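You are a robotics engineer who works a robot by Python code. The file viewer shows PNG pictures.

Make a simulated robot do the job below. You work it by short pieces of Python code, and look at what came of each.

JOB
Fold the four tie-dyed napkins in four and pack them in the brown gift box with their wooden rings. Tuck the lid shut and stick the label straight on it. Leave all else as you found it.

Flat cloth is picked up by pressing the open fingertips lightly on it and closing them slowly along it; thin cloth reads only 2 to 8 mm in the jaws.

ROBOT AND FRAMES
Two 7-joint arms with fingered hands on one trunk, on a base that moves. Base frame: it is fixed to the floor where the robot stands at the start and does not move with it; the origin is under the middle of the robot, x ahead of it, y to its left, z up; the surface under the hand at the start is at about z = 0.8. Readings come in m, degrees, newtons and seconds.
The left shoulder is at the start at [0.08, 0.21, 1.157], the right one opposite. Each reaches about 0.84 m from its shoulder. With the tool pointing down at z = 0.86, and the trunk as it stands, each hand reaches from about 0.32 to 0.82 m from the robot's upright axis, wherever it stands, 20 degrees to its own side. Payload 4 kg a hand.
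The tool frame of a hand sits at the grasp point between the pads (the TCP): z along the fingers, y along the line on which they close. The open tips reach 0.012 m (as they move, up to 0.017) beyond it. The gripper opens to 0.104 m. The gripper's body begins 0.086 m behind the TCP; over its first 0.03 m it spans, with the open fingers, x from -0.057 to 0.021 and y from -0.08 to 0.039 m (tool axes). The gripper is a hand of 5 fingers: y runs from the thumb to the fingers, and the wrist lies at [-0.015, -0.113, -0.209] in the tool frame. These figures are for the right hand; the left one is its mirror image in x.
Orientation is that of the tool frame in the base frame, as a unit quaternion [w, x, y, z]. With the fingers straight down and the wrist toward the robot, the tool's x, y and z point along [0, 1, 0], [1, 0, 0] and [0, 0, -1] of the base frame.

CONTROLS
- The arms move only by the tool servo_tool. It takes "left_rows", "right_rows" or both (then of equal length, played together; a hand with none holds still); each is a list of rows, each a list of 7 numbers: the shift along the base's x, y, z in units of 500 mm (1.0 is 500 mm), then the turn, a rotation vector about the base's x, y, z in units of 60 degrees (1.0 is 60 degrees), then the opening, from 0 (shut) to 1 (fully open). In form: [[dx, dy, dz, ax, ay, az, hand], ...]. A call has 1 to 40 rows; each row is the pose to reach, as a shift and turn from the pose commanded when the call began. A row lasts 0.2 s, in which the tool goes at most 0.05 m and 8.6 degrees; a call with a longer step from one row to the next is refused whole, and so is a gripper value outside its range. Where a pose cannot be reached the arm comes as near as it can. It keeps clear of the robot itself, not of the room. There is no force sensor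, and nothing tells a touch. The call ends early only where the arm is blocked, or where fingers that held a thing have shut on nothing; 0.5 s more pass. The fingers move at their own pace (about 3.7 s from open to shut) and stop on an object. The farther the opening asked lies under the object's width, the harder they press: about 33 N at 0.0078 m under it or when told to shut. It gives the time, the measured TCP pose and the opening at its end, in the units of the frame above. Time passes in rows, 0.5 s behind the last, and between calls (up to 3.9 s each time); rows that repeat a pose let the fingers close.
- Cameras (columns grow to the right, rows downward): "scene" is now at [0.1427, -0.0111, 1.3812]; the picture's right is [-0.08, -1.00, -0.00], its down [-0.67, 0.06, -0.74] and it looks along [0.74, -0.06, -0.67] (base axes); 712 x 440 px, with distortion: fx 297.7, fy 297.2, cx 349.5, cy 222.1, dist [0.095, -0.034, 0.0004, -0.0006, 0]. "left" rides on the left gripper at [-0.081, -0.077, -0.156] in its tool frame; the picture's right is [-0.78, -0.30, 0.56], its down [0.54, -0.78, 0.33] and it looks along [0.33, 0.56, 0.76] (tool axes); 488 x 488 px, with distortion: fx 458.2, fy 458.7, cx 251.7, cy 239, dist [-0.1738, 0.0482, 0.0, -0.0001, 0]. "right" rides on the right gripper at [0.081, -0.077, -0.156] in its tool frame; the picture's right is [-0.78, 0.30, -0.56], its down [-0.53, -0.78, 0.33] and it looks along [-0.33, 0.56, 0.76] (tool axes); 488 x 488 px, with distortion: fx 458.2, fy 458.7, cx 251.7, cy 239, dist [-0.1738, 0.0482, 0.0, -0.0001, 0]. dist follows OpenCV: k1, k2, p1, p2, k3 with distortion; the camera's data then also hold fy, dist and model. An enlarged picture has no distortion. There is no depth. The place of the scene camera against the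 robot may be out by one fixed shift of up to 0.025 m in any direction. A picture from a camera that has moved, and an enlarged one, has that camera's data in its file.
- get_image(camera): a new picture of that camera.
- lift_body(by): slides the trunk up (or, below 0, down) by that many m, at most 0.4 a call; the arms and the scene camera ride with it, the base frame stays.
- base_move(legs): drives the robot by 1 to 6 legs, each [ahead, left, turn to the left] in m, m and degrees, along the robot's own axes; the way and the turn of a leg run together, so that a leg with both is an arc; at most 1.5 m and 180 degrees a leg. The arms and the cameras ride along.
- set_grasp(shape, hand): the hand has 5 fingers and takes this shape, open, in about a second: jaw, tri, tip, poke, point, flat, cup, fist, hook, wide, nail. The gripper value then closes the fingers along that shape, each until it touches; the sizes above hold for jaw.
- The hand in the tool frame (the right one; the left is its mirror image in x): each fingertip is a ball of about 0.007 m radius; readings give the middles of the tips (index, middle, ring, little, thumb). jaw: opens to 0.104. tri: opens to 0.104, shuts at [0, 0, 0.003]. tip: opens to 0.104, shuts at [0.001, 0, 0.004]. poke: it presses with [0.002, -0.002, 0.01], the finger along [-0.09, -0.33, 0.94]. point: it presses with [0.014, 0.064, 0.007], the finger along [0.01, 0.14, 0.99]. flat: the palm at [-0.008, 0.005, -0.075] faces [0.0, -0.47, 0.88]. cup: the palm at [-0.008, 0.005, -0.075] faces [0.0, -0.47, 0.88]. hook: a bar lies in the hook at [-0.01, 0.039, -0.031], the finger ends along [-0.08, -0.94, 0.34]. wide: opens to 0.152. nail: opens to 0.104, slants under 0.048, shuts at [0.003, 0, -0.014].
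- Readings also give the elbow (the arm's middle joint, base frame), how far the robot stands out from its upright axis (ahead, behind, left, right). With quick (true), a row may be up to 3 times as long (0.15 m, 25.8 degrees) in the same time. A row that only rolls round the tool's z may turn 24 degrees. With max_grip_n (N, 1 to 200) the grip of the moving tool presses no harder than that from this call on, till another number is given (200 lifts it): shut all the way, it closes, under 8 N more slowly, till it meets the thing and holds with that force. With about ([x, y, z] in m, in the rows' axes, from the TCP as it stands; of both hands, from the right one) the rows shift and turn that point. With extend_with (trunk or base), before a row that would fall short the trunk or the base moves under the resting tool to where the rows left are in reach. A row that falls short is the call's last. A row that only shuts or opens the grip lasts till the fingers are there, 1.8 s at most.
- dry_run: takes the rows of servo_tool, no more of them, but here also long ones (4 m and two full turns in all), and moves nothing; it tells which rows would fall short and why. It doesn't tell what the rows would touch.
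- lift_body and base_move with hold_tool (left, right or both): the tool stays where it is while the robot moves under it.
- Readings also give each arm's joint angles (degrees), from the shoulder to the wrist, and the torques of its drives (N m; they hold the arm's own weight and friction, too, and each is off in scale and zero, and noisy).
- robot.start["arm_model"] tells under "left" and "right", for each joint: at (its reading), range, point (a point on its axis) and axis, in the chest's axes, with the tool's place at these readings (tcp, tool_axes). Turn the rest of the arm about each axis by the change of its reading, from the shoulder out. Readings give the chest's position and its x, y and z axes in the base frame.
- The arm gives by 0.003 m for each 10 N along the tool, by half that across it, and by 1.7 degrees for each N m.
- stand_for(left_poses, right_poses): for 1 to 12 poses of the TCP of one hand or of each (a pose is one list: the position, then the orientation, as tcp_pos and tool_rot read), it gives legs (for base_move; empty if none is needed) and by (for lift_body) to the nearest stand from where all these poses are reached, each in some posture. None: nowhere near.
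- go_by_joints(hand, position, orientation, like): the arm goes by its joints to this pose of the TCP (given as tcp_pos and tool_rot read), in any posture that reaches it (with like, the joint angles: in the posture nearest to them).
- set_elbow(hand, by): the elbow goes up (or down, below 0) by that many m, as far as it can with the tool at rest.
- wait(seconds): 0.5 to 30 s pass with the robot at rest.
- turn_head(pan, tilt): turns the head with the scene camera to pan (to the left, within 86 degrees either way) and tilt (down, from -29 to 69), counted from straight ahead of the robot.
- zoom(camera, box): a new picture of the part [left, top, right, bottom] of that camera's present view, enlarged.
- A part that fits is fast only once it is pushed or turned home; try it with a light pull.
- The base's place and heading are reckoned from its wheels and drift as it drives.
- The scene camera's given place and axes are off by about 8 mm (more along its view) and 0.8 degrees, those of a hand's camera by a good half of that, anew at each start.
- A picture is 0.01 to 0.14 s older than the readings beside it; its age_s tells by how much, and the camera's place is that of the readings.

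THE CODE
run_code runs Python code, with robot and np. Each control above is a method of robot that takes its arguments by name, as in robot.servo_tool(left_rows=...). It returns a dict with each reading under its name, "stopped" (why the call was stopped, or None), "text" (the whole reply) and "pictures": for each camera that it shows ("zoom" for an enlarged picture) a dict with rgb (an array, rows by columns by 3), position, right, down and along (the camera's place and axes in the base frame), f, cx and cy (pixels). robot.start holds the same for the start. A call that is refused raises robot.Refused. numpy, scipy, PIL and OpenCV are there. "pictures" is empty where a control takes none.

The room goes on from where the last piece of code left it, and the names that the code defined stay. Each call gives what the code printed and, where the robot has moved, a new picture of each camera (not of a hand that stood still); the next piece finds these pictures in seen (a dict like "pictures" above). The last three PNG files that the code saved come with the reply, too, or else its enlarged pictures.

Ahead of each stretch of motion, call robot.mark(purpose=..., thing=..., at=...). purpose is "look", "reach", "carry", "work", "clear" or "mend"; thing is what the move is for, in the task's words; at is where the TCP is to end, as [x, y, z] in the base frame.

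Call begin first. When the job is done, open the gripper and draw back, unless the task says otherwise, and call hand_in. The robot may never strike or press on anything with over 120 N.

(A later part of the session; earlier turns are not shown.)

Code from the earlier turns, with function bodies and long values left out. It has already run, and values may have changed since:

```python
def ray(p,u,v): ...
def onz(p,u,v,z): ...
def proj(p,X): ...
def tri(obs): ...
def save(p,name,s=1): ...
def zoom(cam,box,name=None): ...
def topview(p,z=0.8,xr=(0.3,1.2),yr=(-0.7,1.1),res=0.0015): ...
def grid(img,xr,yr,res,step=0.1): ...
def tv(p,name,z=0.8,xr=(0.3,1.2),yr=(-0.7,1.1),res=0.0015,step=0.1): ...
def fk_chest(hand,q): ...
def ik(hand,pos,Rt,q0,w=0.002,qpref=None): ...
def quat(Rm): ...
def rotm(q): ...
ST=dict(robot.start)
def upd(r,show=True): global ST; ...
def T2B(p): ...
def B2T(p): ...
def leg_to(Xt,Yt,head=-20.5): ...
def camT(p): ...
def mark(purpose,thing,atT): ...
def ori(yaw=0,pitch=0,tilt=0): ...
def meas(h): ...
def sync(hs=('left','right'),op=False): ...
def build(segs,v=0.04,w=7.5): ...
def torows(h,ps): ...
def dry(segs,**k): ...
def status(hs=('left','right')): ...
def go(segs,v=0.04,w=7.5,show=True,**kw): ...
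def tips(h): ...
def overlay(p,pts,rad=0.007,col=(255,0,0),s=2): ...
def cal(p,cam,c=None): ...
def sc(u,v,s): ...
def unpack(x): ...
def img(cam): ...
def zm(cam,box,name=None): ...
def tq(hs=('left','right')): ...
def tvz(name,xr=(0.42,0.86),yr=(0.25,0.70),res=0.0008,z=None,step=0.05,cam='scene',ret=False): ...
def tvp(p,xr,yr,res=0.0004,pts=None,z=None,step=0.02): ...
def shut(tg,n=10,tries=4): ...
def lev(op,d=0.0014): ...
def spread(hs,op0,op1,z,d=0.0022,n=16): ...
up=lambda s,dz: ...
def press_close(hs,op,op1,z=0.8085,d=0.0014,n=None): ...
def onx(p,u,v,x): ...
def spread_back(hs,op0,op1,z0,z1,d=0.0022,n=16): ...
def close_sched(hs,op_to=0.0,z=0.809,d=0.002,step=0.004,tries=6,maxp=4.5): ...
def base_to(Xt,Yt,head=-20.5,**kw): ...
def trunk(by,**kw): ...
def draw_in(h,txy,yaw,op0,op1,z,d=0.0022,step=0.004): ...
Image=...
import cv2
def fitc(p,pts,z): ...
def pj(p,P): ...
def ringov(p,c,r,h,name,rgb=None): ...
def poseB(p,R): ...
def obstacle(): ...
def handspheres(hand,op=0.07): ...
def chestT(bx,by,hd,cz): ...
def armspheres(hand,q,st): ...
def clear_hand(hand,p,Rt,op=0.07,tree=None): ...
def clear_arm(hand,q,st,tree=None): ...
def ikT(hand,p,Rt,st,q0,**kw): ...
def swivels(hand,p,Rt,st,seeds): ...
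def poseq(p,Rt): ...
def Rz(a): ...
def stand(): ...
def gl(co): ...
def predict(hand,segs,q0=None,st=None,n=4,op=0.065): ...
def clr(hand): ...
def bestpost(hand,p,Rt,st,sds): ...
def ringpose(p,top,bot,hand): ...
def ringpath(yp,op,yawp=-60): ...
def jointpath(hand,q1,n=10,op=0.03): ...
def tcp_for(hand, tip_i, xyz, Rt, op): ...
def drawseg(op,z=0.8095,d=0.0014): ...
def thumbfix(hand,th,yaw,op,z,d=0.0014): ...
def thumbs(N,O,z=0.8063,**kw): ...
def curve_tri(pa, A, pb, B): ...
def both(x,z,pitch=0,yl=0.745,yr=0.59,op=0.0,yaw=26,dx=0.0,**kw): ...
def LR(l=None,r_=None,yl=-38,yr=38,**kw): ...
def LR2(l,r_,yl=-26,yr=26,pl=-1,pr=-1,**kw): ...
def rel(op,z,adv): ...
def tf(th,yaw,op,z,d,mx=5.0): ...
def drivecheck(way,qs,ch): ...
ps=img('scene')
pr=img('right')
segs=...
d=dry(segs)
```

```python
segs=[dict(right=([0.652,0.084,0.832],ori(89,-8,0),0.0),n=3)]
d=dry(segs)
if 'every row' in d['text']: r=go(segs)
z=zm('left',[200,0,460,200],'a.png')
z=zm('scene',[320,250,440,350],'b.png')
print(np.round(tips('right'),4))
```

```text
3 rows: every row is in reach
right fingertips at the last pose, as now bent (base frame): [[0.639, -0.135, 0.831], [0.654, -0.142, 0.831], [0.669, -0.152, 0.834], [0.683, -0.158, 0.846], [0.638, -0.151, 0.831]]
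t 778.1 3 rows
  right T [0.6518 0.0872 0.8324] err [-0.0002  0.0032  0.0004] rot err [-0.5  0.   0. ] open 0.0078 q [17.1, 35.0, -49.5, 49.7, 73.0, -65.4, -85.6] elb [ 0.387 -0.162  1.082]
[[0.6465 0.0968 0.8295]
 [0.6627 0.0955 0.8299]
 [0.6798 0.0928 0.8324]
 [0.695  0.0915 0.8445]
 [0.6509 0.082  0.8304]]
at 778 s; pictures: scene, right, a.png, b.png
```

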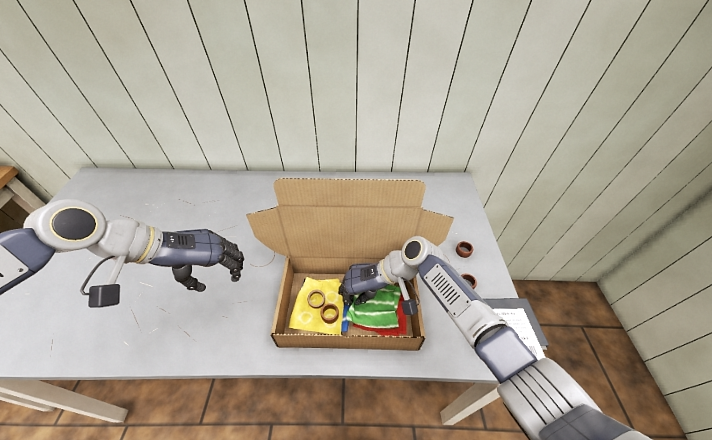

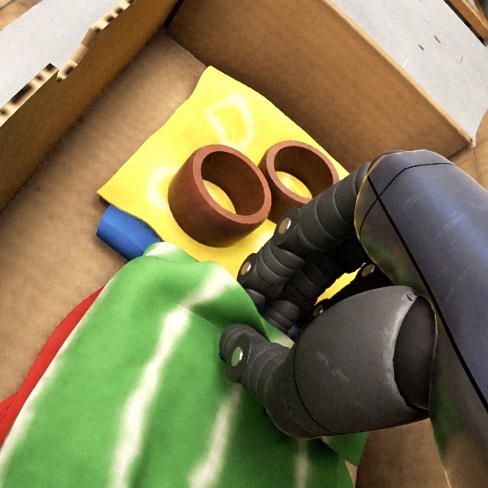

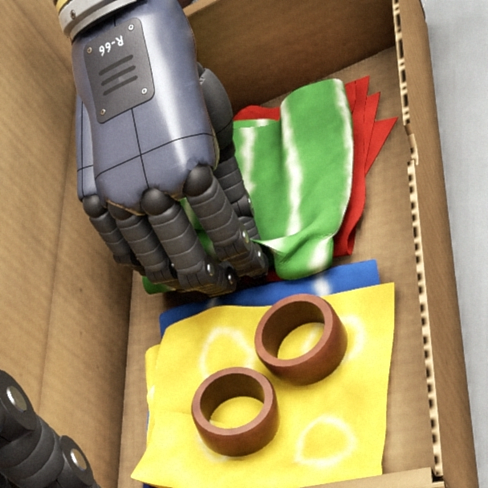

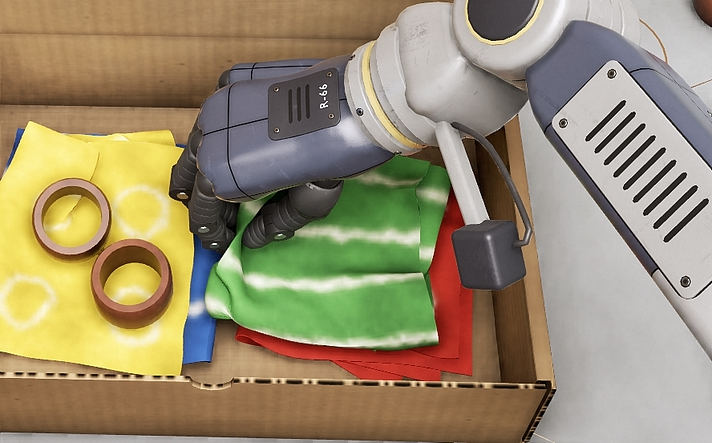

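```python
mark('clear','green napkin',[0.652,0.058,0.87])
segs=[]
fy=0.094
for i,op in enumerate(np.linspace(0.012,0.056,9)):
    f=i/8; z=0.829-0.005*min(1,2*f)
    segs.append(dict(right=([0.652,fy-op/2-0.007,z],ori(89,-8+4*f,0),op),n=1))
segs.append(dict(right=([0.652,0.060,0.838],ori(89,-4,0),0.058),n=2))
segs.append(dict(right=([0.652,0.060,0.87],ori(89,-3,0),0.058),n=2))
d=dry(segs)
if 'every row' in d['text']: r=go(segs)
z=zm('left',[200,0,460,200],'a.png')
z=zm('scene',[320,250,440,350],'b.png')
```

```text
13 rows: every row is in reach
right fingertips at the last pose, as now bent (base frame): [[0.63, -0.158, 0.868], [0.646, -0.165, 0.868], [0.661, -0.174, 0.871], [0.675, -0.179, 0.883], [0.63, -0.174, 0.869]]
t 781.3 13 rows
  right T [0.6519 0.0628 0.871 ] err [-0.0001  0.0028  0.001 ] rot err [-0.1  0.1  0.1] open 0.0589 q [22.7, 36.4, -52.9, 59.8, 67.2, -71.6, -76.2] elb [ 0.385 -0.179  1.087]
at 781 s; pictures: scene, right, a.png, b.png
```

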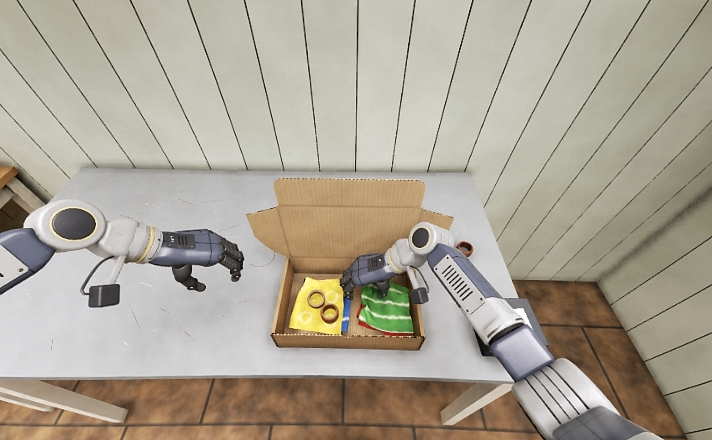

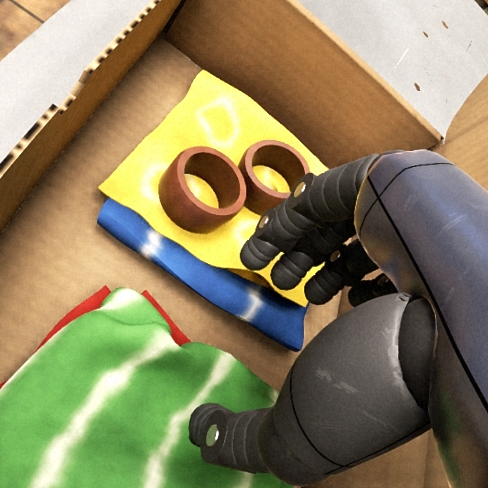

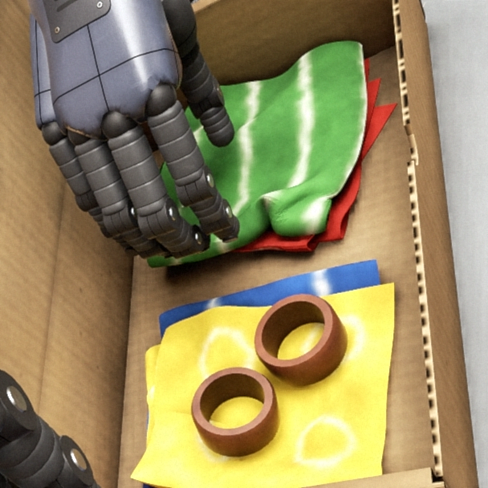

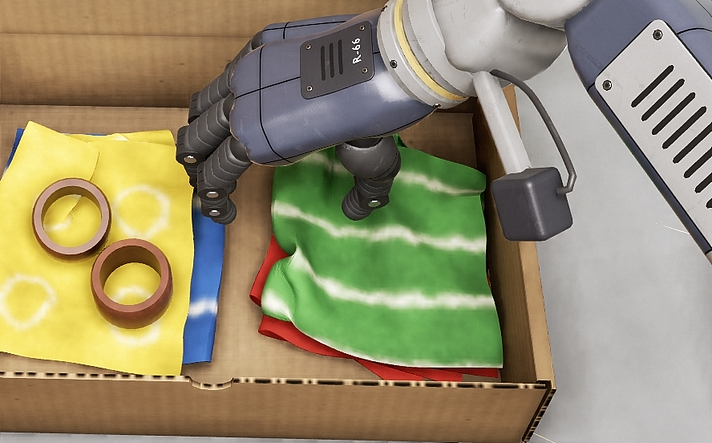

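```python
mark('reach','third wooden ring',[0.717,-0.222,0.90])
segs=[dict(right=([0.648,0.035,0.935],ori(84,-3,0),0.06)),
      dict(right=([0.645,-0.05,0.965],ori(72,-3,0),0.062)),
      dict(right=([0.655,-0.16,0.96],ori(58,-3,0),0.062)),
      dict(right=([0.705,-0.222,0.925],ori(50,-3,0),0.062))]
predict('right',segs,op=0.062)
d=dry(segs)
if 'every row' in d['text']: r=go(segs)
z=zm('left',[200,0,460,200],'a.png')
q=tvz('b.png',xr=(0.54,0.76),yr=(-0.08,0.16),res=0.0003,step=0.02,z=0.815)
```

```text
[0.648 0.035 0.935] hand 0.037 arm 0.045 err 0.0 [ 30.  36. -52.  73.  64. -79. -66.]
[ 0.645 -0.05   0.965] hand 0.035 arm 0.06 err 0.0 [ 44.  33. -50.  83.  61. -85. -62.]
[ 0.655 -0.16   0.96 ] hand 0.024 arm 0.084 err 0.0 [ 55.  34. -45.  79.  60. -86. -65.]
[ 0.705 -0.222  0.925] hand 0.028 arm 0.126 err 0.0 [ 50.  41. -41.  59.  63. -76. -70.]
11 rows: every row is in reach
right fingertips at the last pose, as now bent (base frame): [[0.612, -0.429, 0.923], [0.62, -0.444, 0.923], [0.628, -0.459, 0.927], [0.637, -0.471, 0.94], [0.551, -0.47, 0.921]]
t 784.1 11 rows
  right T [ 0.7045 -0.2194  0.9263] err [-0.0005  0.0026  0.0013] rot err [-0.1 -0.1  0.1] open 0.0621 q [50.7, 40.8, -41.3, 59.9, 62.7, -76.7, -69.6] elb [ 0.344 -0.251  1.099]
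at 784 s; pictures: scene, right, a.png, b.png
```

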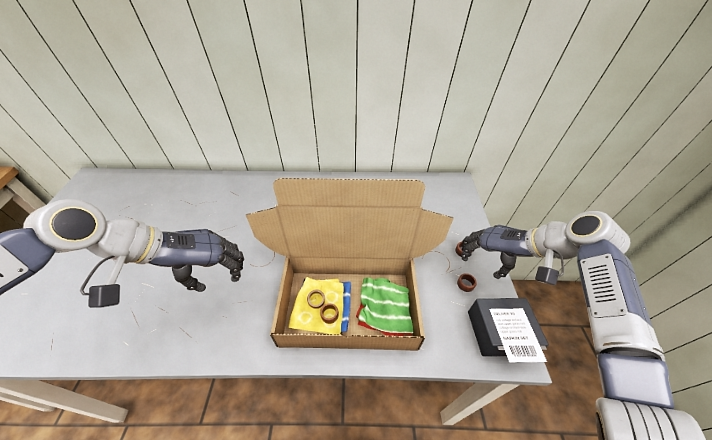

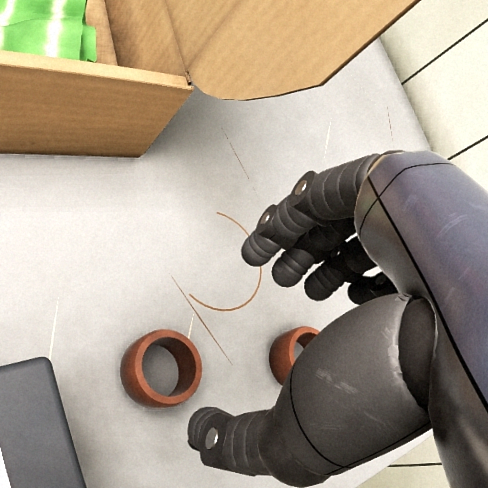

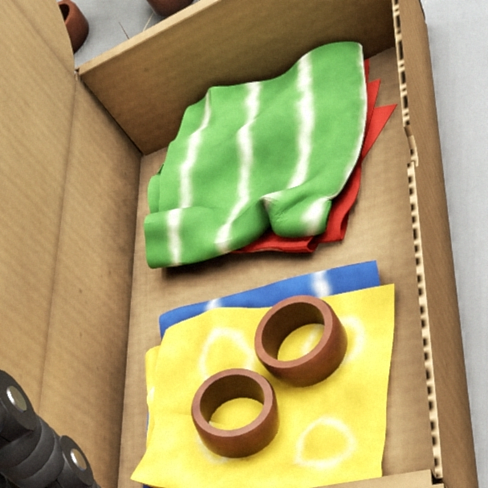

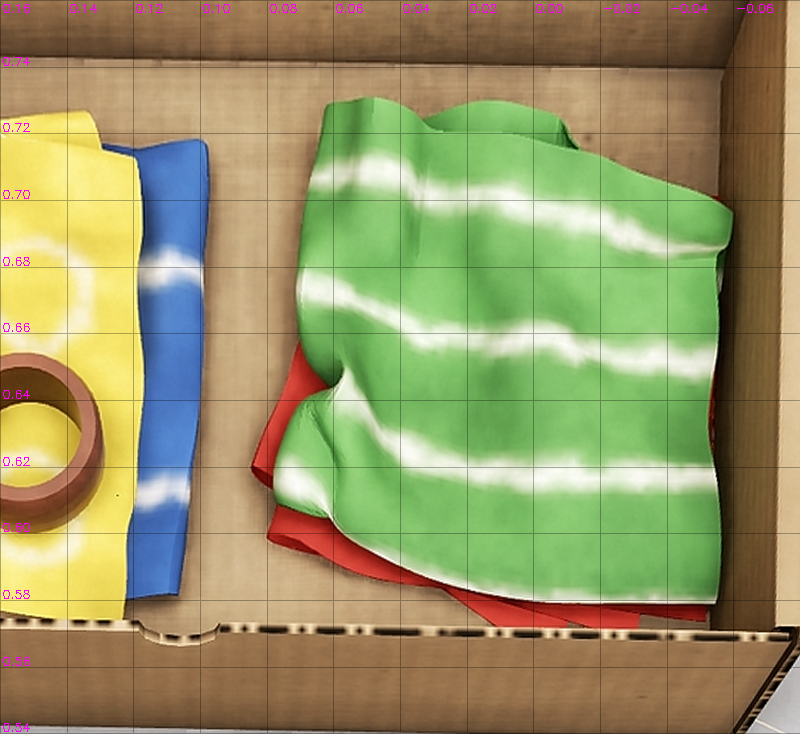

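```python
z=zm('scene',[352,268,422,338],'a.png')
z=zm('right',[0,0,130,110],'b.png')
z=zm('left',[265,10,375,120],'c.png')
```

```text
at 784 s; pictures: a.png, b.png, c.png
```

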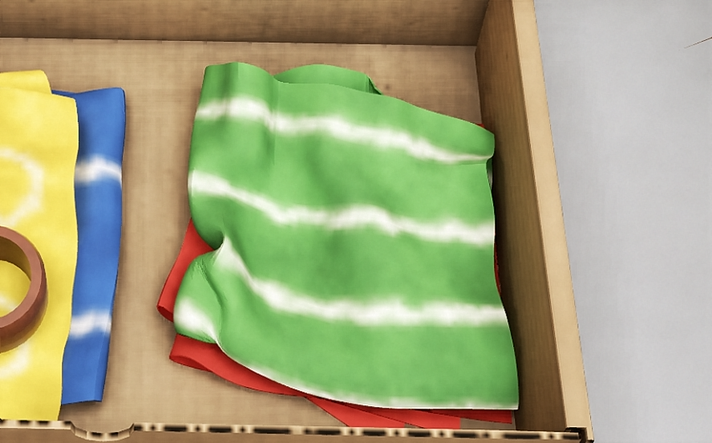

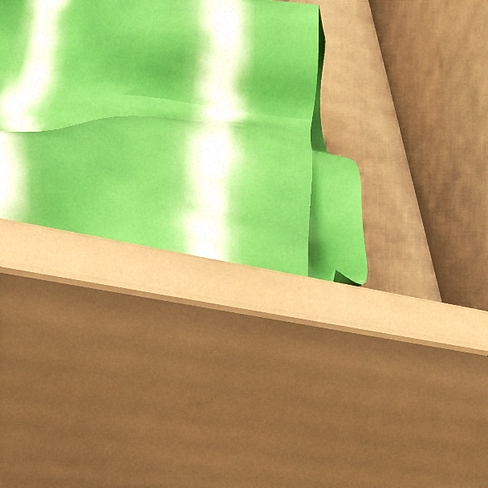

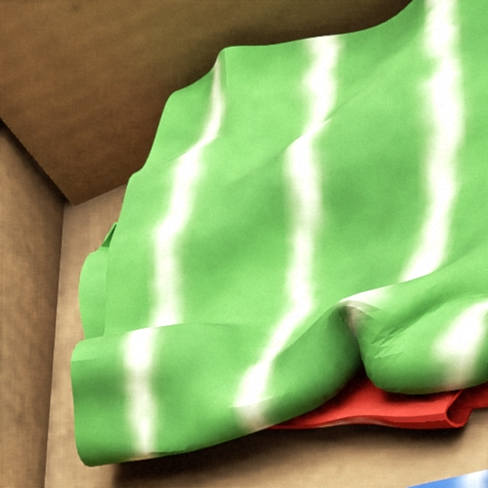

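```python
zs=zm('scene',[352,268,422,338]); zl=zm('left',[265,10,375,120]); zr=zm('right',[0,0,130,110])
pairs={'s1 fold end':((200,112),(146,453)),'s1 hump':((262,112),(137,335)),'s2 fold end':((190,183),(250,425)),'s2 hump':((258,207),(294,325)),'s2 mid':((362,215),(300,165)),
 's3 peak':((226,247),(348,301)),'s2 end':((493,233),(325,37)),'s1 end':((490,158),(222,50)),'far fold corner':((206,66),(82,464)),'far hump':((262,70),(75,345)),'under corner':((368,70),(92,252))}
for k,(a,b) in pairs.items():
    X,e=tri([(zs,*a),(zl,*b)]); print(k,np.round(X,3),e)
Image.fromarray(np.hstack([cv2.resize(zs['rgb'],(784,488)),zl['rgb']])).save('a.png')
```

```text
s1 fold end [0.704 0.065 0.82 ] [0.0003, 0.0003]
s1 hump [0.696 0.04  0.837] [0.0017, 0.0017]
s2 fold end [0.671 0.07  0.822] [0.0008, 0.0008]
s2 hump [0.658 0.043 0.823] [0.0003, 0.0003]
s2 mid [0.65  0.002 0.835] [0.0003, 0.0003]
s3 peak [0.635 0.057 0.838] [0.0009, 0.0009]
s2 end [ 0.646 -0.052  0.827] [0.0, 0.0]
s1 end [ 0.673 -0.052  0.838] [0.0004, 0.0004]
far fold corner [0.724 0.062 0.822] [0.0003, 0.0003]
far hump [0.713 0.04  0.842] [0.0017, 0.0017]
under corner [ 0.719 -0.007  0.83 ] [0.0001, 0.0001]
at 784 s; pictures: a.png
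```

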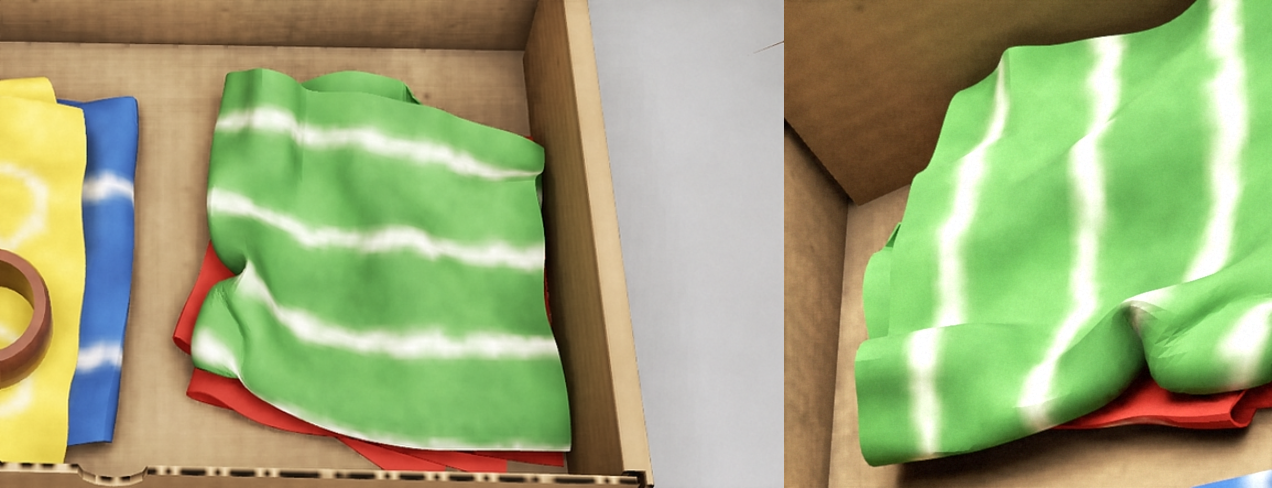

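```python
pr=img('right'); ps=img('scene')
Image.fromarray(tvp(pr,(0.60,0.88),(-0.34,-0.10),0.0004,z=0.8242)).save('a.png')
zs=zm('scene',[440,230,560,370],'b.png')
```

```text
at 784 s; pictures: a.png, b.png
```

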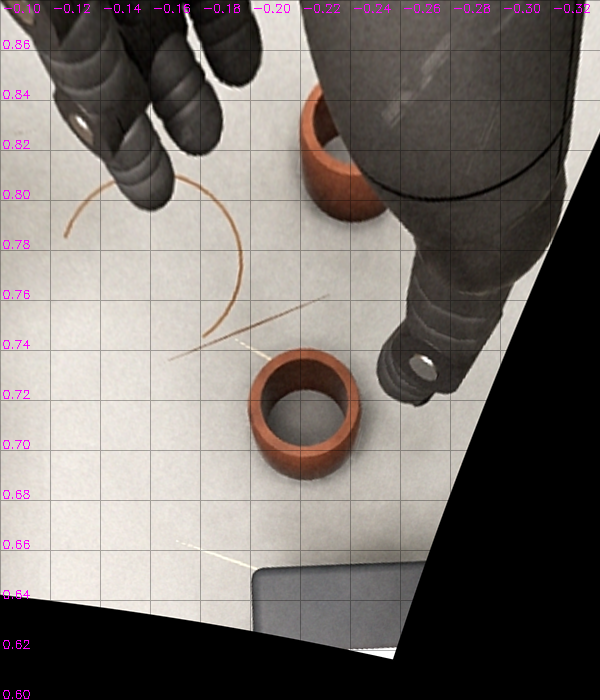

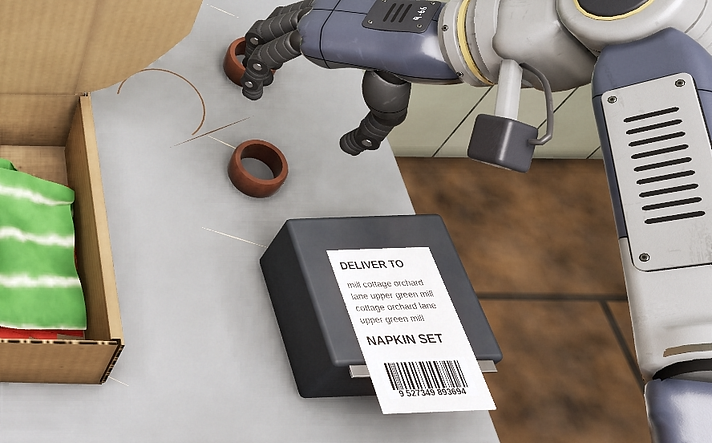

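```python
X,e=tri([(zs,288,220),(pr,48,358)]); print(X,e)
zt=X[2]
for nm,uv in (('top FL',(288,220)),('top FR',(441,215)),('top NR',(501,358)),('top NL',(333,366)),('lab FL',(326,250)),('lab FR',(427,246)),('lab NR',(497,408)),('lab NL',(383,414))):
    print(nm,np.round(onz(zs,*uv,zt),4))
for nm,uv in (('bot FL',(260,261)),('bot NL',(300,396))): print(nm,np.round(onz(zs,*uv,0.8012),4))
```

```text
[ 0.6407 -0.2072  0.8745] [0.0003, 0.0003]
top FL [ 0.6409 -0.2071  0.8745]
top FR [ 0.6455 -0.3252  0.8745]
top NR [ 0.5382 -0.327   0.8745]
top NL [ 0.5324 -0.2091  0.8745]
lab FL [ 0.6169 -0.229   0.8745]
lab FR [ 0.6203 -0.3054  0.8745]
lab NR [ 0.5053 -0.3109  0.8745]
lab NL [ 0.5012 -0.2332  0.8745]
bot FL [ 0.6405 -0.2074  0.8012]
bot NL [ 0.5346 -0.211   0.8012]
at 784 s; pictures: none, as the robot has not moved
```

```python
mark('reach','third wooden ring',[0.719,-0.222,0.8175])
r3=np.array([0.719,-0.2225])
segs=[dict(left=([0.635,0.17,0.975],ori(-78,-1,0),0.012),right=([0.717,-0.224,0.88],ori(54,-3,4),0.064)),
      dict(left=([0.655,0.04,0.895],ori(-88,-1,0),0.0),right=([r3[0],r3[1]-0.001,0.845],ori(55,-3,5),0.064)),
      dict(left=([0.657,0.015,0.855],ori(-90,-1,0),0.0),right=([r3[0],r3[1]-0.001,0.8175],ori(55,-3,5),0.064),n=3)]
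predict('left',segs,op=0.02); predict('right',segs,op=0.064)
d=dry(segs)
if 'every row' in d['text']: r=go(segs)
z=zm('scene',[320,250,440,350],'b.png')
```

```text
[0.635 0.17  0.975] hand 0.05 arm 0.074 err 0.0 [  40.   72. -103.   84.   99.  -45.  -43.]
[0.655 0.04  0.895] hand 0.033 arm 0.039 err 0.0 [ 10.  62. -96.  55. 104. -44. -58.]
[0.657 0.015 0.855] hand 0.03 arm 0.033 err 0.0 [  1.  58. -92.  41. 107. -44. -68.]
[ 0.717 -0.224  0.88 ] hand 0.044 arm 0.14 err 0.0 [ 43.  47. -39.  37.  69. -74. -82.]
[ 0.719 -0.224  0.845] hand 0.059 arm 0.142 err 0.0 [ 38.  50. -37.  24.  72. -71. -91.]
[ 0.719 -0.224  0.818] hand 0.07 arm 0.142 err 0.0 [ 33.  53. -35.  11.  75. -67. -99.]
12 rows: every row is in reach
left fingertips at the last pose, as now bent (base frame): [[0.605, -0.239, 0.851], [0.621, -0.245, 0.851], [0.636, -0.25, 0.855], [0.65, -0.259, 0.867], [0.632, -0.184, 0.851]]
right fingertips at the last pose, as now bent (base frame): [[0.624, -0.432, 0.817], [0.633, -0.446, 0.815], [0.642, -0.459, 0.818], [0.653, -0.471, 0.828], [0.564, -0.48, 0.813]]
t 787.7 12 rows
  left T [0.6567 0.0188 0.8545] err [-0.0003  0.0038 -0.0005] rot err [-0.2  0.   0.1] open 0.0 q [2.4, 58.2, -92.4, 43.5, 106.9, -43.0, -67.1] elb [0.49  0.351 1.178]
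  right T [ 0.7187 -0.2209  0.8183] err [-0.0003  0.0026  0.0008] rot err [-0.3 -0.1  0.1] open 0.064 q [34.9, 50.5, -35.6, 17.3, 73.5, -67.8, -95.7] elb [ 0.412 -0.236  1.132]
at 788 s; pictures: scene, right, left, b.png
```

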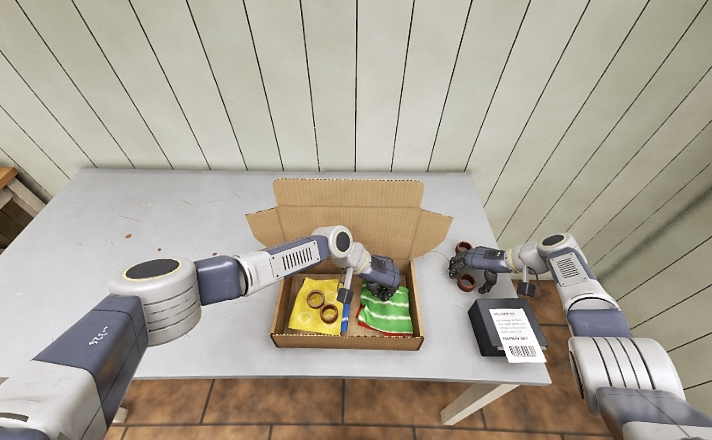

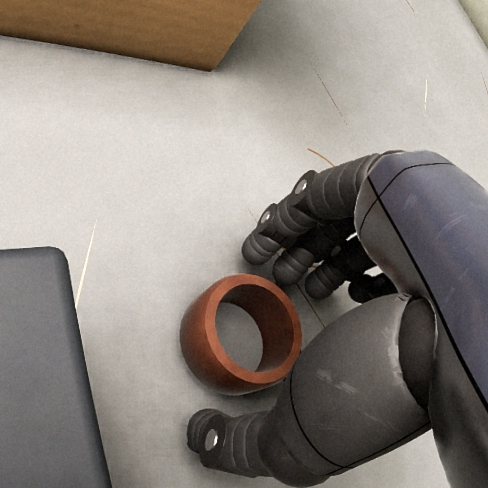

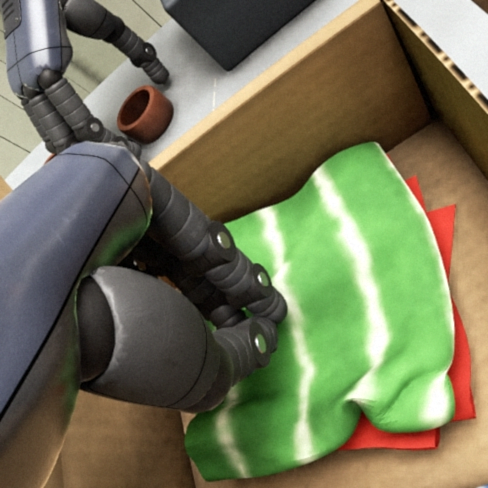

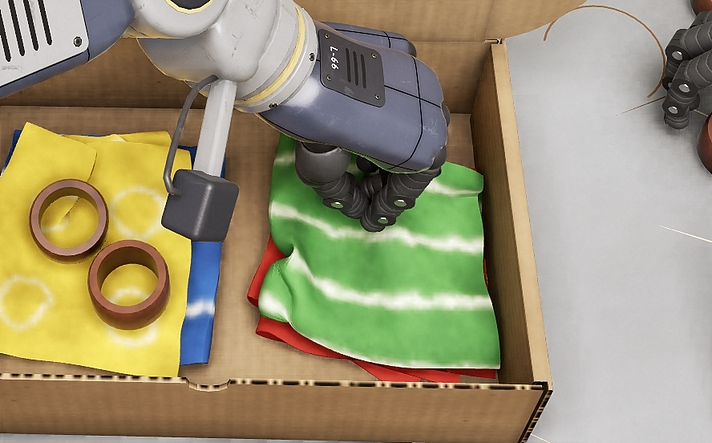

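```python
mark('work','green napkin: even out the second fold',[0.657,0.036,0.828])
segs=[dict(left=([0.657,0.012,0.828],ori(-90,-1,0),0.0),right=(None,None,0.05),n=3),
      dict(left=([0.657,0.034,0.828],ori(-90,-1,0),0.0),right=(None,None,0.037),n=4)]
d=dry(segs)
if 'every row' in d['text']: r=go(segs)
z=zm('scene',[320,250,440,350],'b.png')
```

```text
7 rows: every row is in reach
left fingertips at the last pose, as now bent (base frame): [[0.62, -0.196, 0.823], [0.637, -0.201, 0.823], [0.652, -0.207, 0.827], [0.666, -0.216, 0.839], [0.63, -0.191, 0.826]]
right fingertips at the last pose, as now bent (base frame): [[0.624, -0.431, 0.817], [0.633, -0.446, 0.815], [0.643, -0.458, 0.818], [0.654, -0.471, 0.829], [0.564, -0.48, 0.813]]
t 789.6 7 rows
  left T [0.6566 0.0368 0.8275] err [-0.0004  0.0028 -0.0005] rot err [-0.2  0.   0.1] open 0.0 q [3.0, 54.5, -89.6, 39.7, 106.7, -43.6, -73.3] elb [0.479 0.353 1.162]
  right T [ 0.7184 -0.2211  0.8178] err [-0.0006  0.0024  0.0003] rot err [-0.3 -0.  -0. ] open 0.0405 q [34.9, 50.5, -35.6, 17.1, 73.5, -67.8, -95.8] elb [ 0.412 -0.236  1.133]
at 790 s; pictures: scene, right, left, b.png
```

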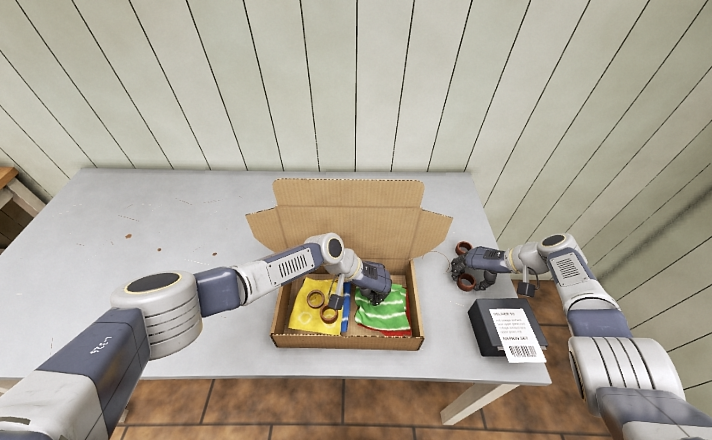

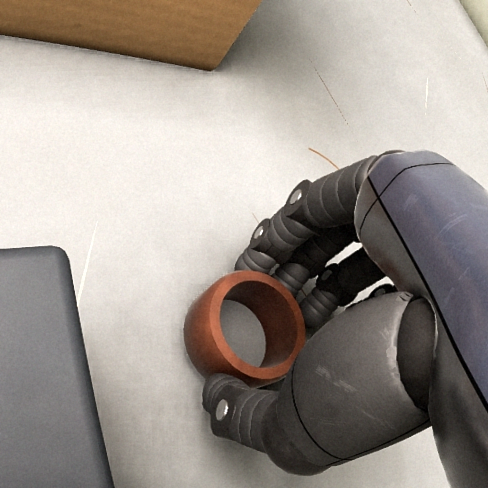

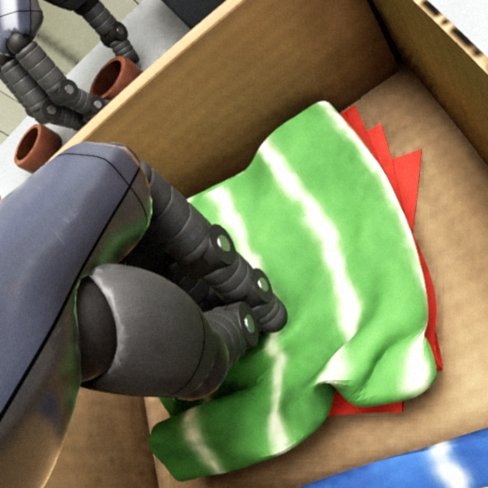

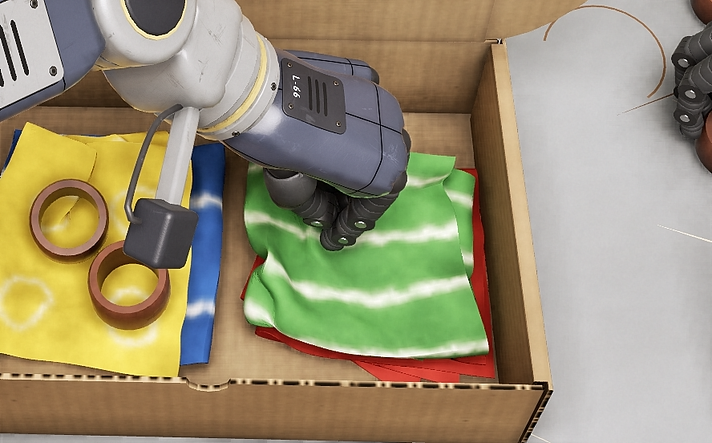

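```python
segs=[dict(left=([0.657,0.044,0.8285],ori(-90,-1,0),0.0),n=2),
      dict(left=([0.657,0.047,0.87],ori(-88,-1,0),0.0),right=([0.715,-0.224,0.87],ori(55,-3,5),0.037),n=3),
      dict(left=([0.635,0.17,0.97],ori(-78,-1,0),0.0),right=([0.685,-0.20,0.945],ori(58,-3,5),0.037)),
      dict(left=([0.605,0.345,1.01],ori(-66,-1,0),0.0),right=([0.64,-0.11,0.965],ori(64,-3,5),0.037))]
predict('left',segs[1:],op=0.01); predict('right',segs[1:],op=0.04)
d=dry(segs)
mark('carry','third wooden ring to the box',[0.64,-0.11,0.965])
if 'every row' in d['text']: r=go(segs)
z=zm('left',[200,0,460,200],'a.png')
q=tvz('b.png',xr=(0.54,0.76),yr=(-0.08,0.16),res=0.0003,step=0.02,z=0.822)
```

```text
[0.657 0.047 0.87 ] hand 0.031 arm 0.034 err 0.0 [  9.  59. -94.  50. 103. -44. -63.]
[0.635 0.17  0.97 ] hand 0.036 arm 0.047 err 0.0 [  40.   70. -102.   84.   97.  -46.  -43.]
[0.605 0.345 1.01 ] hand 0.056 arm 0.089 err 0.0 [  71.   75. -101.   94.  104.  -54.  -53.]
[ 0.715 -0.224  0.87 ] hand 0.065 arm 0.14 err 0.0 [ 41.  48. -38.  33.  70. -74. -85.]
[ 0.685 -0.2    0.945] hand 0.048 arm 0.133 err 0.0 [ 49.  43. -41.  59.  66. -86. -71.]
[ 0.64  -0.11   0.965] hand 0.022 arm 0.098 err 0.0 [ 50.  34. -45.  79.  62. -90. -61.]
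15 rows: every row is in reach
left fingertips at the last pose, as now bent (base frame): [[0.682, 0.114, 1.006], [0.701, 0.113, 1.006], [0.715, 0.117, 1.009], [0.731, 0.115, 1.021], [0.69, 0.112, 1.01]]
right fingertips at the last pose, as now bent (base frame): [[0.578, -0.3, 0.964], [0.589, -0.313, 0.962], [0.597, -0.328, 0.964], [0.61, -0.338, 0.975], [0.543, -0.341, 0.962]]
t 793.8 15 rows
  left T [0.604  0.3483 1.0093] err [-0.001   0.0033 -0.0007] rot err [-0.2  0.1 -0.2] open 0.0004 q [71.9, 76.2, -102.0, 94.1, 105.9, -53.1, -54.2] elb [0.308 0.604 1.268]
  right T [ 0.6395 -0.1067  0.9655] err [-0.0005  0.0033  0.0005] rot err [-0.1  0.1  0.1] open 0.039 q [49.9, 33.8, -46.4, 80.4, 62.5, -89.9, -60.4] elb [ 0.326 -0.228  1.078]
at 794 s; pictures: scene, right, left, a.png, b.png
```

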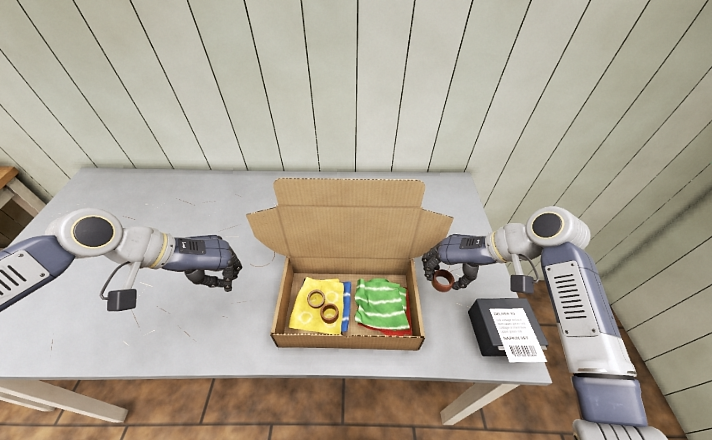

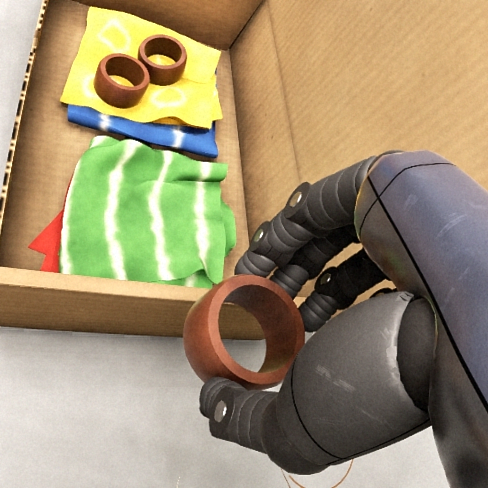

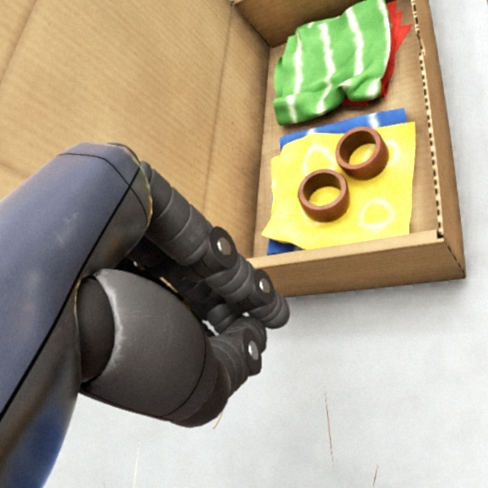

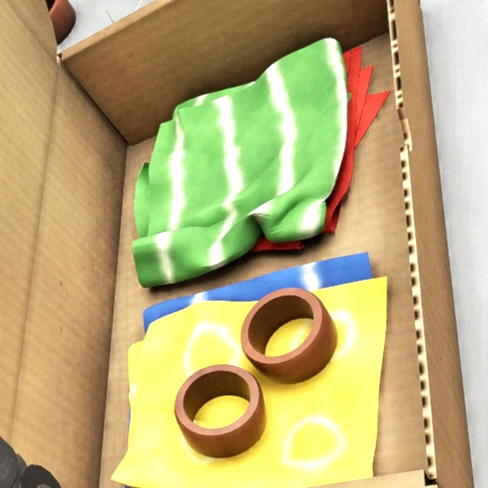

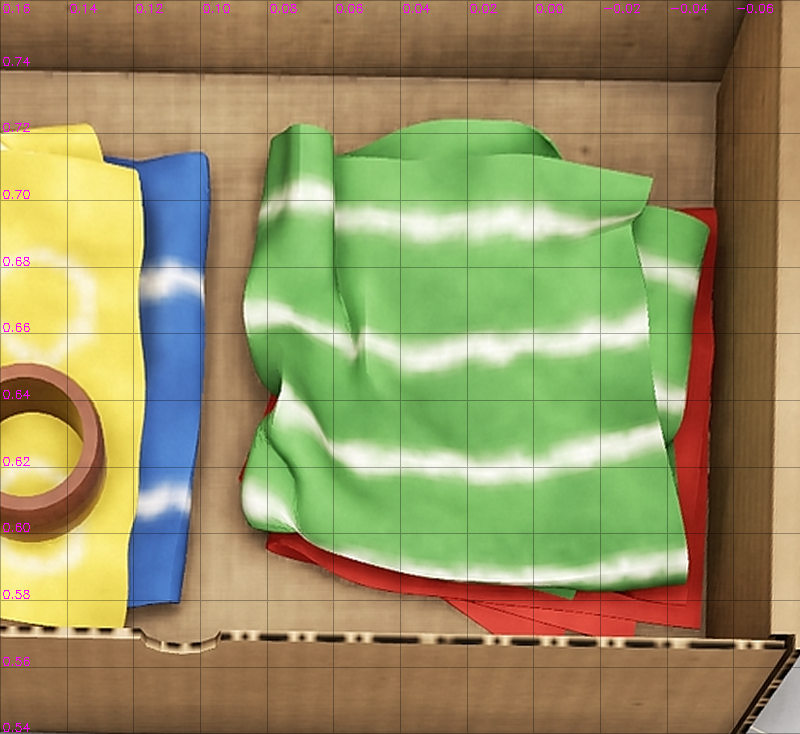

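```python
for P in ((0.665,0.015),(0.66,0.02),(0.625,0.05),(0.62,0.01),(0.675,0.045)):
    print(P,[(y,round(clear_hand('right',[P[0],P[1],0.831],ori(y,-3,5),0.056)[0],3)) for y in (20,40,55,70,85)])
```

```text
(0.665, 0.015) [(20, np.float64(0.017)), (40, np.float64(0.009)), (55, np.float64(0.008)), (70, np.float64(0.012)), (85, np.float64(0.011))]
(0.66, 0.02) [(20, np.float64(0.022)), (40, np.float64(0.014)), (55, np.float64(0.013)), (70, np.float64(0.016)), (85, np.float64(0.015))]
(0.625, 0.05) [(20, np.float64(0.013)), (40, np.float64(0.023)), (55, np.float64(0.033)), (70, np.float64(0.036)), (85, np.float64(0.043))]
(0.62, 0.01) [(20, np.float64(0.009)), (40, np.float64(0.019)), (55, np.float64(0.012)), (70, np.float64(0.008)), (85, np.float64(0.007))]
(0.675, 0.045) [(20, np.float64(0.007)), (40, np.float64(-0.001)), (55, np.float64(-0.002)), (70, np.float64(0.002)), (85, np.float64(0.004))]
at 794 s; pictures: none, as the robot has not moved
```

```python
mark('carry','third wooden ring onto the green napkin',[0.616,0.028,0.831])
segs=[dict(right=([0.622,-0.01,0.95],ori(75,-3,5),0.037)),
      dict(right=([0.616,0.027,0.895],ori(80,-3,5),0.037)),
      dict(right=([0.616,0.027,0.845],ori(80,-3,5),0.037),n=2),
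      dict(right=([0.616,0.027,0.831],ori(80,-3,5),0.037),n=2)]
predict('right',segs,op=0.056)
d=dry(segs)
if 'every row' in d['text']: r=go(segs)
z=zm('left',[200,0,460,200],'a.png')
z=zm('scene',[320,250,440,350],'b.png')
```

```text
[ 0.622 -0.01   0.95 ] hand 0.04 arm 0.081 err 0.0 [ 40.  31. -51.  82.  62. -86. -59.]
[0.616 0.027 0.895] hand 0.039 arm 0.078 err 0.0 [ 35.  29. -54.  73.  62. -79. -66.]
[0.616 0.027 0.845] hand 0.029 arm 0.057 err 0.0 [ 33.  28. -54.  65.  62. -73. -73.]
[0.616 0.027 0.831] hand 0.022 arm 0.043 err 0.0 [ 32.  28. -54.  62.  63. -71. -75.]
9 rows: every row is in reach
right fingertips at the last pose, as now bent (base frame): [[0.595, -0.161, 0.83], [0.611, -0.169, 0.829], [0.622, -0.182, 0.83], [0.636, -0.189, 0.841], [0.573, -0.211, 0.827]]
t 796.1 9 rows
  right T [0.6154 0.0296 0.832 ] err [-0.0006  0.0026  0.001 ] rot err [-0.3 -0.1 -0. ] open 0.038 q [31.8, 27.3, -53.3, 63.1, 61.9, -71.1, -74.0] elb [ 0.337 -0.181  1.064]
at 796 s; pictures: scene, right, a.png, b.png
```

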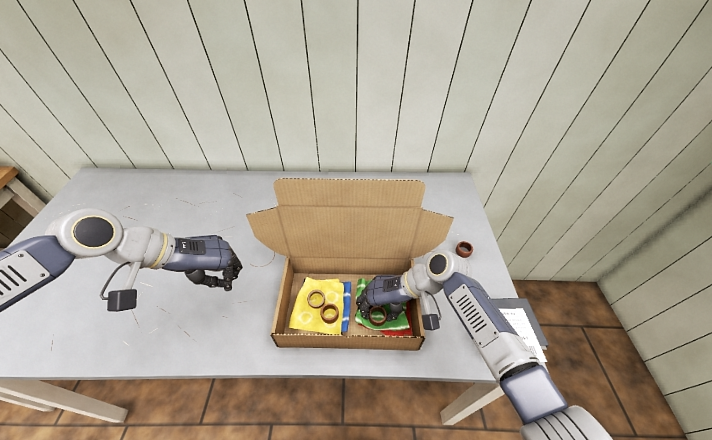

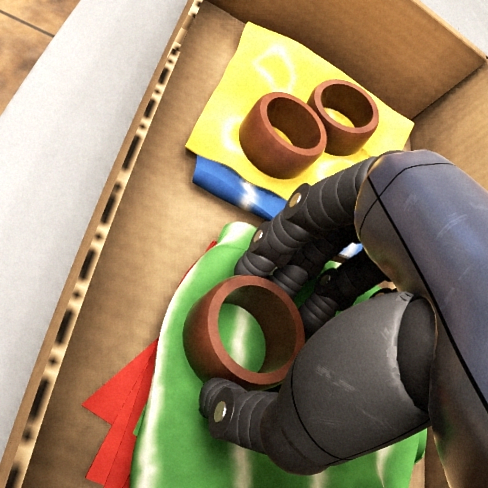

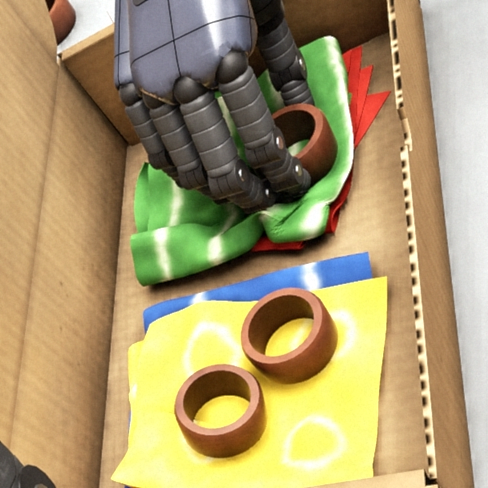

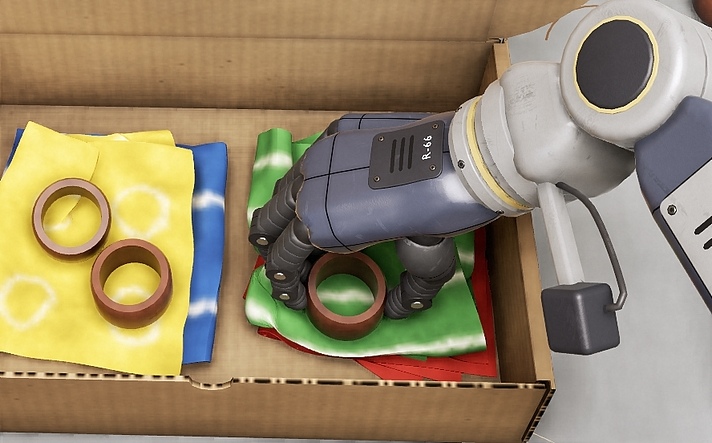

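```python
q0=np.array(ST['right_joint angles'],float)
for st1 in ((0.156,0.108,0,1.26),(0.22,0.10,0,1.335),(0.24,0.10,0,1.335),(0.22,0.10,0,1.30),(0.25,0.10,0,1.32)):
    o=[]
    for yaw in (10,30,50):
        q,e1,e2=ikT('right',(0.831,-0.243,0.8175),ori(yaw,-3,5),st1,q0); o.append((yaw,np.round(q).astype(int).tolist(),round(e1,3),round(clear_arm('right',q,st1)[0],3)))
    print(st1); [print('   ',x) for x in o]
print([round(clear_hand('right',(0.831,-0.243,z),ori(y,-3,5),0.064)[0],3) for y in (10,30,50) for z in (0.8175,0.87,0.93)])
```

```text
(0.156, 0.108, 0, 1.26)
    (10, [33, 53, -40, 30, 59, -44, -37], np.float64(0.0), np.float64(0.115))
    (30, [26, 64, -36, 4, 79, -52, -74], np.float64(0.001), np.float64(0.135))
    (50, [26, 65, -38, 4, 82, -57, -91], np.float64(0.009), np.float64(0.132))
(0.22, 0.1, 0, 1.335)
    (10, [39, 39, -39, 38, 56, -41, -42], np.float64(0.0), np.float64(0.115))
    (30, [34, 50, -37, 18, 75, -51, -75], np.float64(0.0), np.float64(0.139))
    (50, [29, 57, -37, 4, 82, -57, -98], np.float64(0.005), np.float64(0.143))
(0.24, 0.1, 0, 1.335)
    (10, [43, 35, -38, 45, 51, -43, -41], np.float64(0.0), np.float64(0.115))
    (30, [39, 44, -38, 29, 71, -52, -71], np.float64(0.0), np.float64(0.139))
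    (50, [30, 57, -36, 4, 80, -61, -99], np.float64(0.002), np.float64(0.146))
(0.22, 0.1, 0, 1.3)
    (10, [41, 38, -38, 47, 49, -47, -35], np.float64(0.0), np.float64(0.115))
    (30, [38, 48, -39, 31, 69, -55, -65], np.float64(0.0), np.float64(0.139))
    (50, [29, 60, -36, 4, 80, -64, -95], np.float64(0.001), np.float64(0.149))
(0.25, 0.1, 0, 1.32)
    (10, [45, 32, -37, 52, 48, -47, -38], np.float64(0.0), np.float64(0.115))
    (30, [43, 42, -40, 37, 66, -55, -66], np.float64(0.0), np.float64(0.139))
    (50, [33, 55, -37, 11, 78, -65, -94], np.float64(0.0), np.float64(0.15))
[np.float64(0.028), np.float64(0.028), np.float64(0.033), np.float64(0.07), np.float64(0.07), np.float64(0.073), np.float64(0.109), np.float64(0.109), np.float64(0.112)]
at 796 s; pictures: none, as the robot has not moved
```

```python
mark('clear','third wooden ring',[0.64,-0.23,0.95])
segs=[dict(right=([0.616,0.027,0.8315],ori(80,-3,5),0.055),n=4),
      dict(right=([0.616,0.027,0.875],ori(80,-3,5),0.057),n=2),
      dict(right=([0.617,0.0,0.945],ori(70,-3,5),0.06),left=([0.58,0.35,1.01],ori(-66,-1,0),0.015)),
      dict(right=([0.62,-0.11,0.965],ori(48,-3,5),0.064),left=([0.55,0.355,1.01],ori(-66,-1,0),0.035)),
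      dict(right=([0.66,-0.235,0.95],ori(28,-3,5),0.064),left=([0.53,0.355,1.01],ori(-66,-1,0),0.05))]
predict('right',segs,op=0.06)
d=dry(segs)
if 'every row' in d['text']:
    r=go(segs)
    mark('reach','fourth wooden ring',[0.831,-0.243,0.87])
    base_to(0.236,0.102); clr('right'); clr('left')
    segs=[dict(right=([0.825,-0.245,0.885],ori(20,-3,5),0.064))]
    predict('right',segs,op=0.064)
    d=dry(segs)
    if 'every row' in d['text']: r=go(segs)
pr=img('right')
Image.fromarray(tvp(pr,(0.76,0.90),(-0.32,-0.16),0.0003,z=0.8242)).save('a.png')
z=zm('scene',[290,250,450,400],'b.png')
```

```text
[0.616 0.027 0.832] hand 0.022 arm 0.044 err 0.0 [ 32.  28. -53.  62.  63. -71. -75.]
[0.616 0.027 0.875] hand 0.027 arm 0.055 err 0.0 [ 34.  28. -53.  70.  61. -77. -69.]
[0.617 0.    0.945] hand 0.038 arm 0.081 err 0.0 [ 41.  27. -51.  85.  57. -84. -55.]
[ 0.62  -0.11   0.965] hand 0.041 arm 0.1 err 0.0 [ 56.  23. -45.  92.  51. -87. -49.]
[ 0.66  -0.235  0.95 ] hand 0.045 arm 0.142 err 0.0 [ 60.  29. -38.  79.  51. -79. -48.]
15 rows: every row is in reach
left fingertips at the last pose, as now bent (base frame): [[0.615, 0.148, 1.005], [0.634, 0.147, 1.005], [0.648, 0.149, 1.009], [0.665, 0.147, 1.021], [0.625, 0.154, 1.01]]
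right fingertips at the last pose, as now bent (base frame): [[0.563, -0.439, 0.949], [0.566, -0.455, 0.947], [0.561, -0.472, 0.949], [0.566, -0.488, 0.96], [0.51, -0.452, 0.946]]
t 800.6 15 rows
  left T [0.5291 0.3584 1.0093] err [-0.0009  0.0034 -0.0007] rot err [-0.2  0.1 -0.2] open 0.0502 q [86.6, 76.5, -107.2, 107.7, 102.7, -52.2, -54.9] elb [0.234 0.614 1.272]
  right T [ 0.6595 -0.2329  0.9511] err [-0.0005  0.0021  0.0011] rot err [-0.2  0.  -0.1] open 0.0642 q [60.4, 29.5, -38.8, 79.9, 51.1, -79.0, -46.9] elb [ 0.293 -0.223  1.067]
base [0.2333 0.1056] -20.5 None
right clear hand [0.078 0.136] arm [0.144 0.205]
left clear hand [0.07  0.196] arm [0.165 0.321]
[ 0.825 -0.245  0.885] hand 0.053 arm 0.129 err 0.0 [ 45.  39. -37.  52.  54. -58. -46.]
3 rows: every row is in reach
right fingertips at the last pose, as now bent (base frame): [[0.726, -0.512, 0.883], [0.726, -0.529, 0.882], [0.726, -0.545, 0.885], [0.727, -0.561, 0.896], [0.648, -0.517, 0.88]]
t 803.3 3 rows
  right T [ 0.8243 -0.2452  0.8857] err [-0.0007 -0.0002  0.0007] rot err [ 0.2 -0.1  0.2] open 0.0642 q [45.9, 37.9, -36.0, 53.6, 53.0, -58.7, -46.1] elb [ 0.427 -0.237  1.089]
at 803 s; pictures: scene, right, left, a.png, b.png
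```

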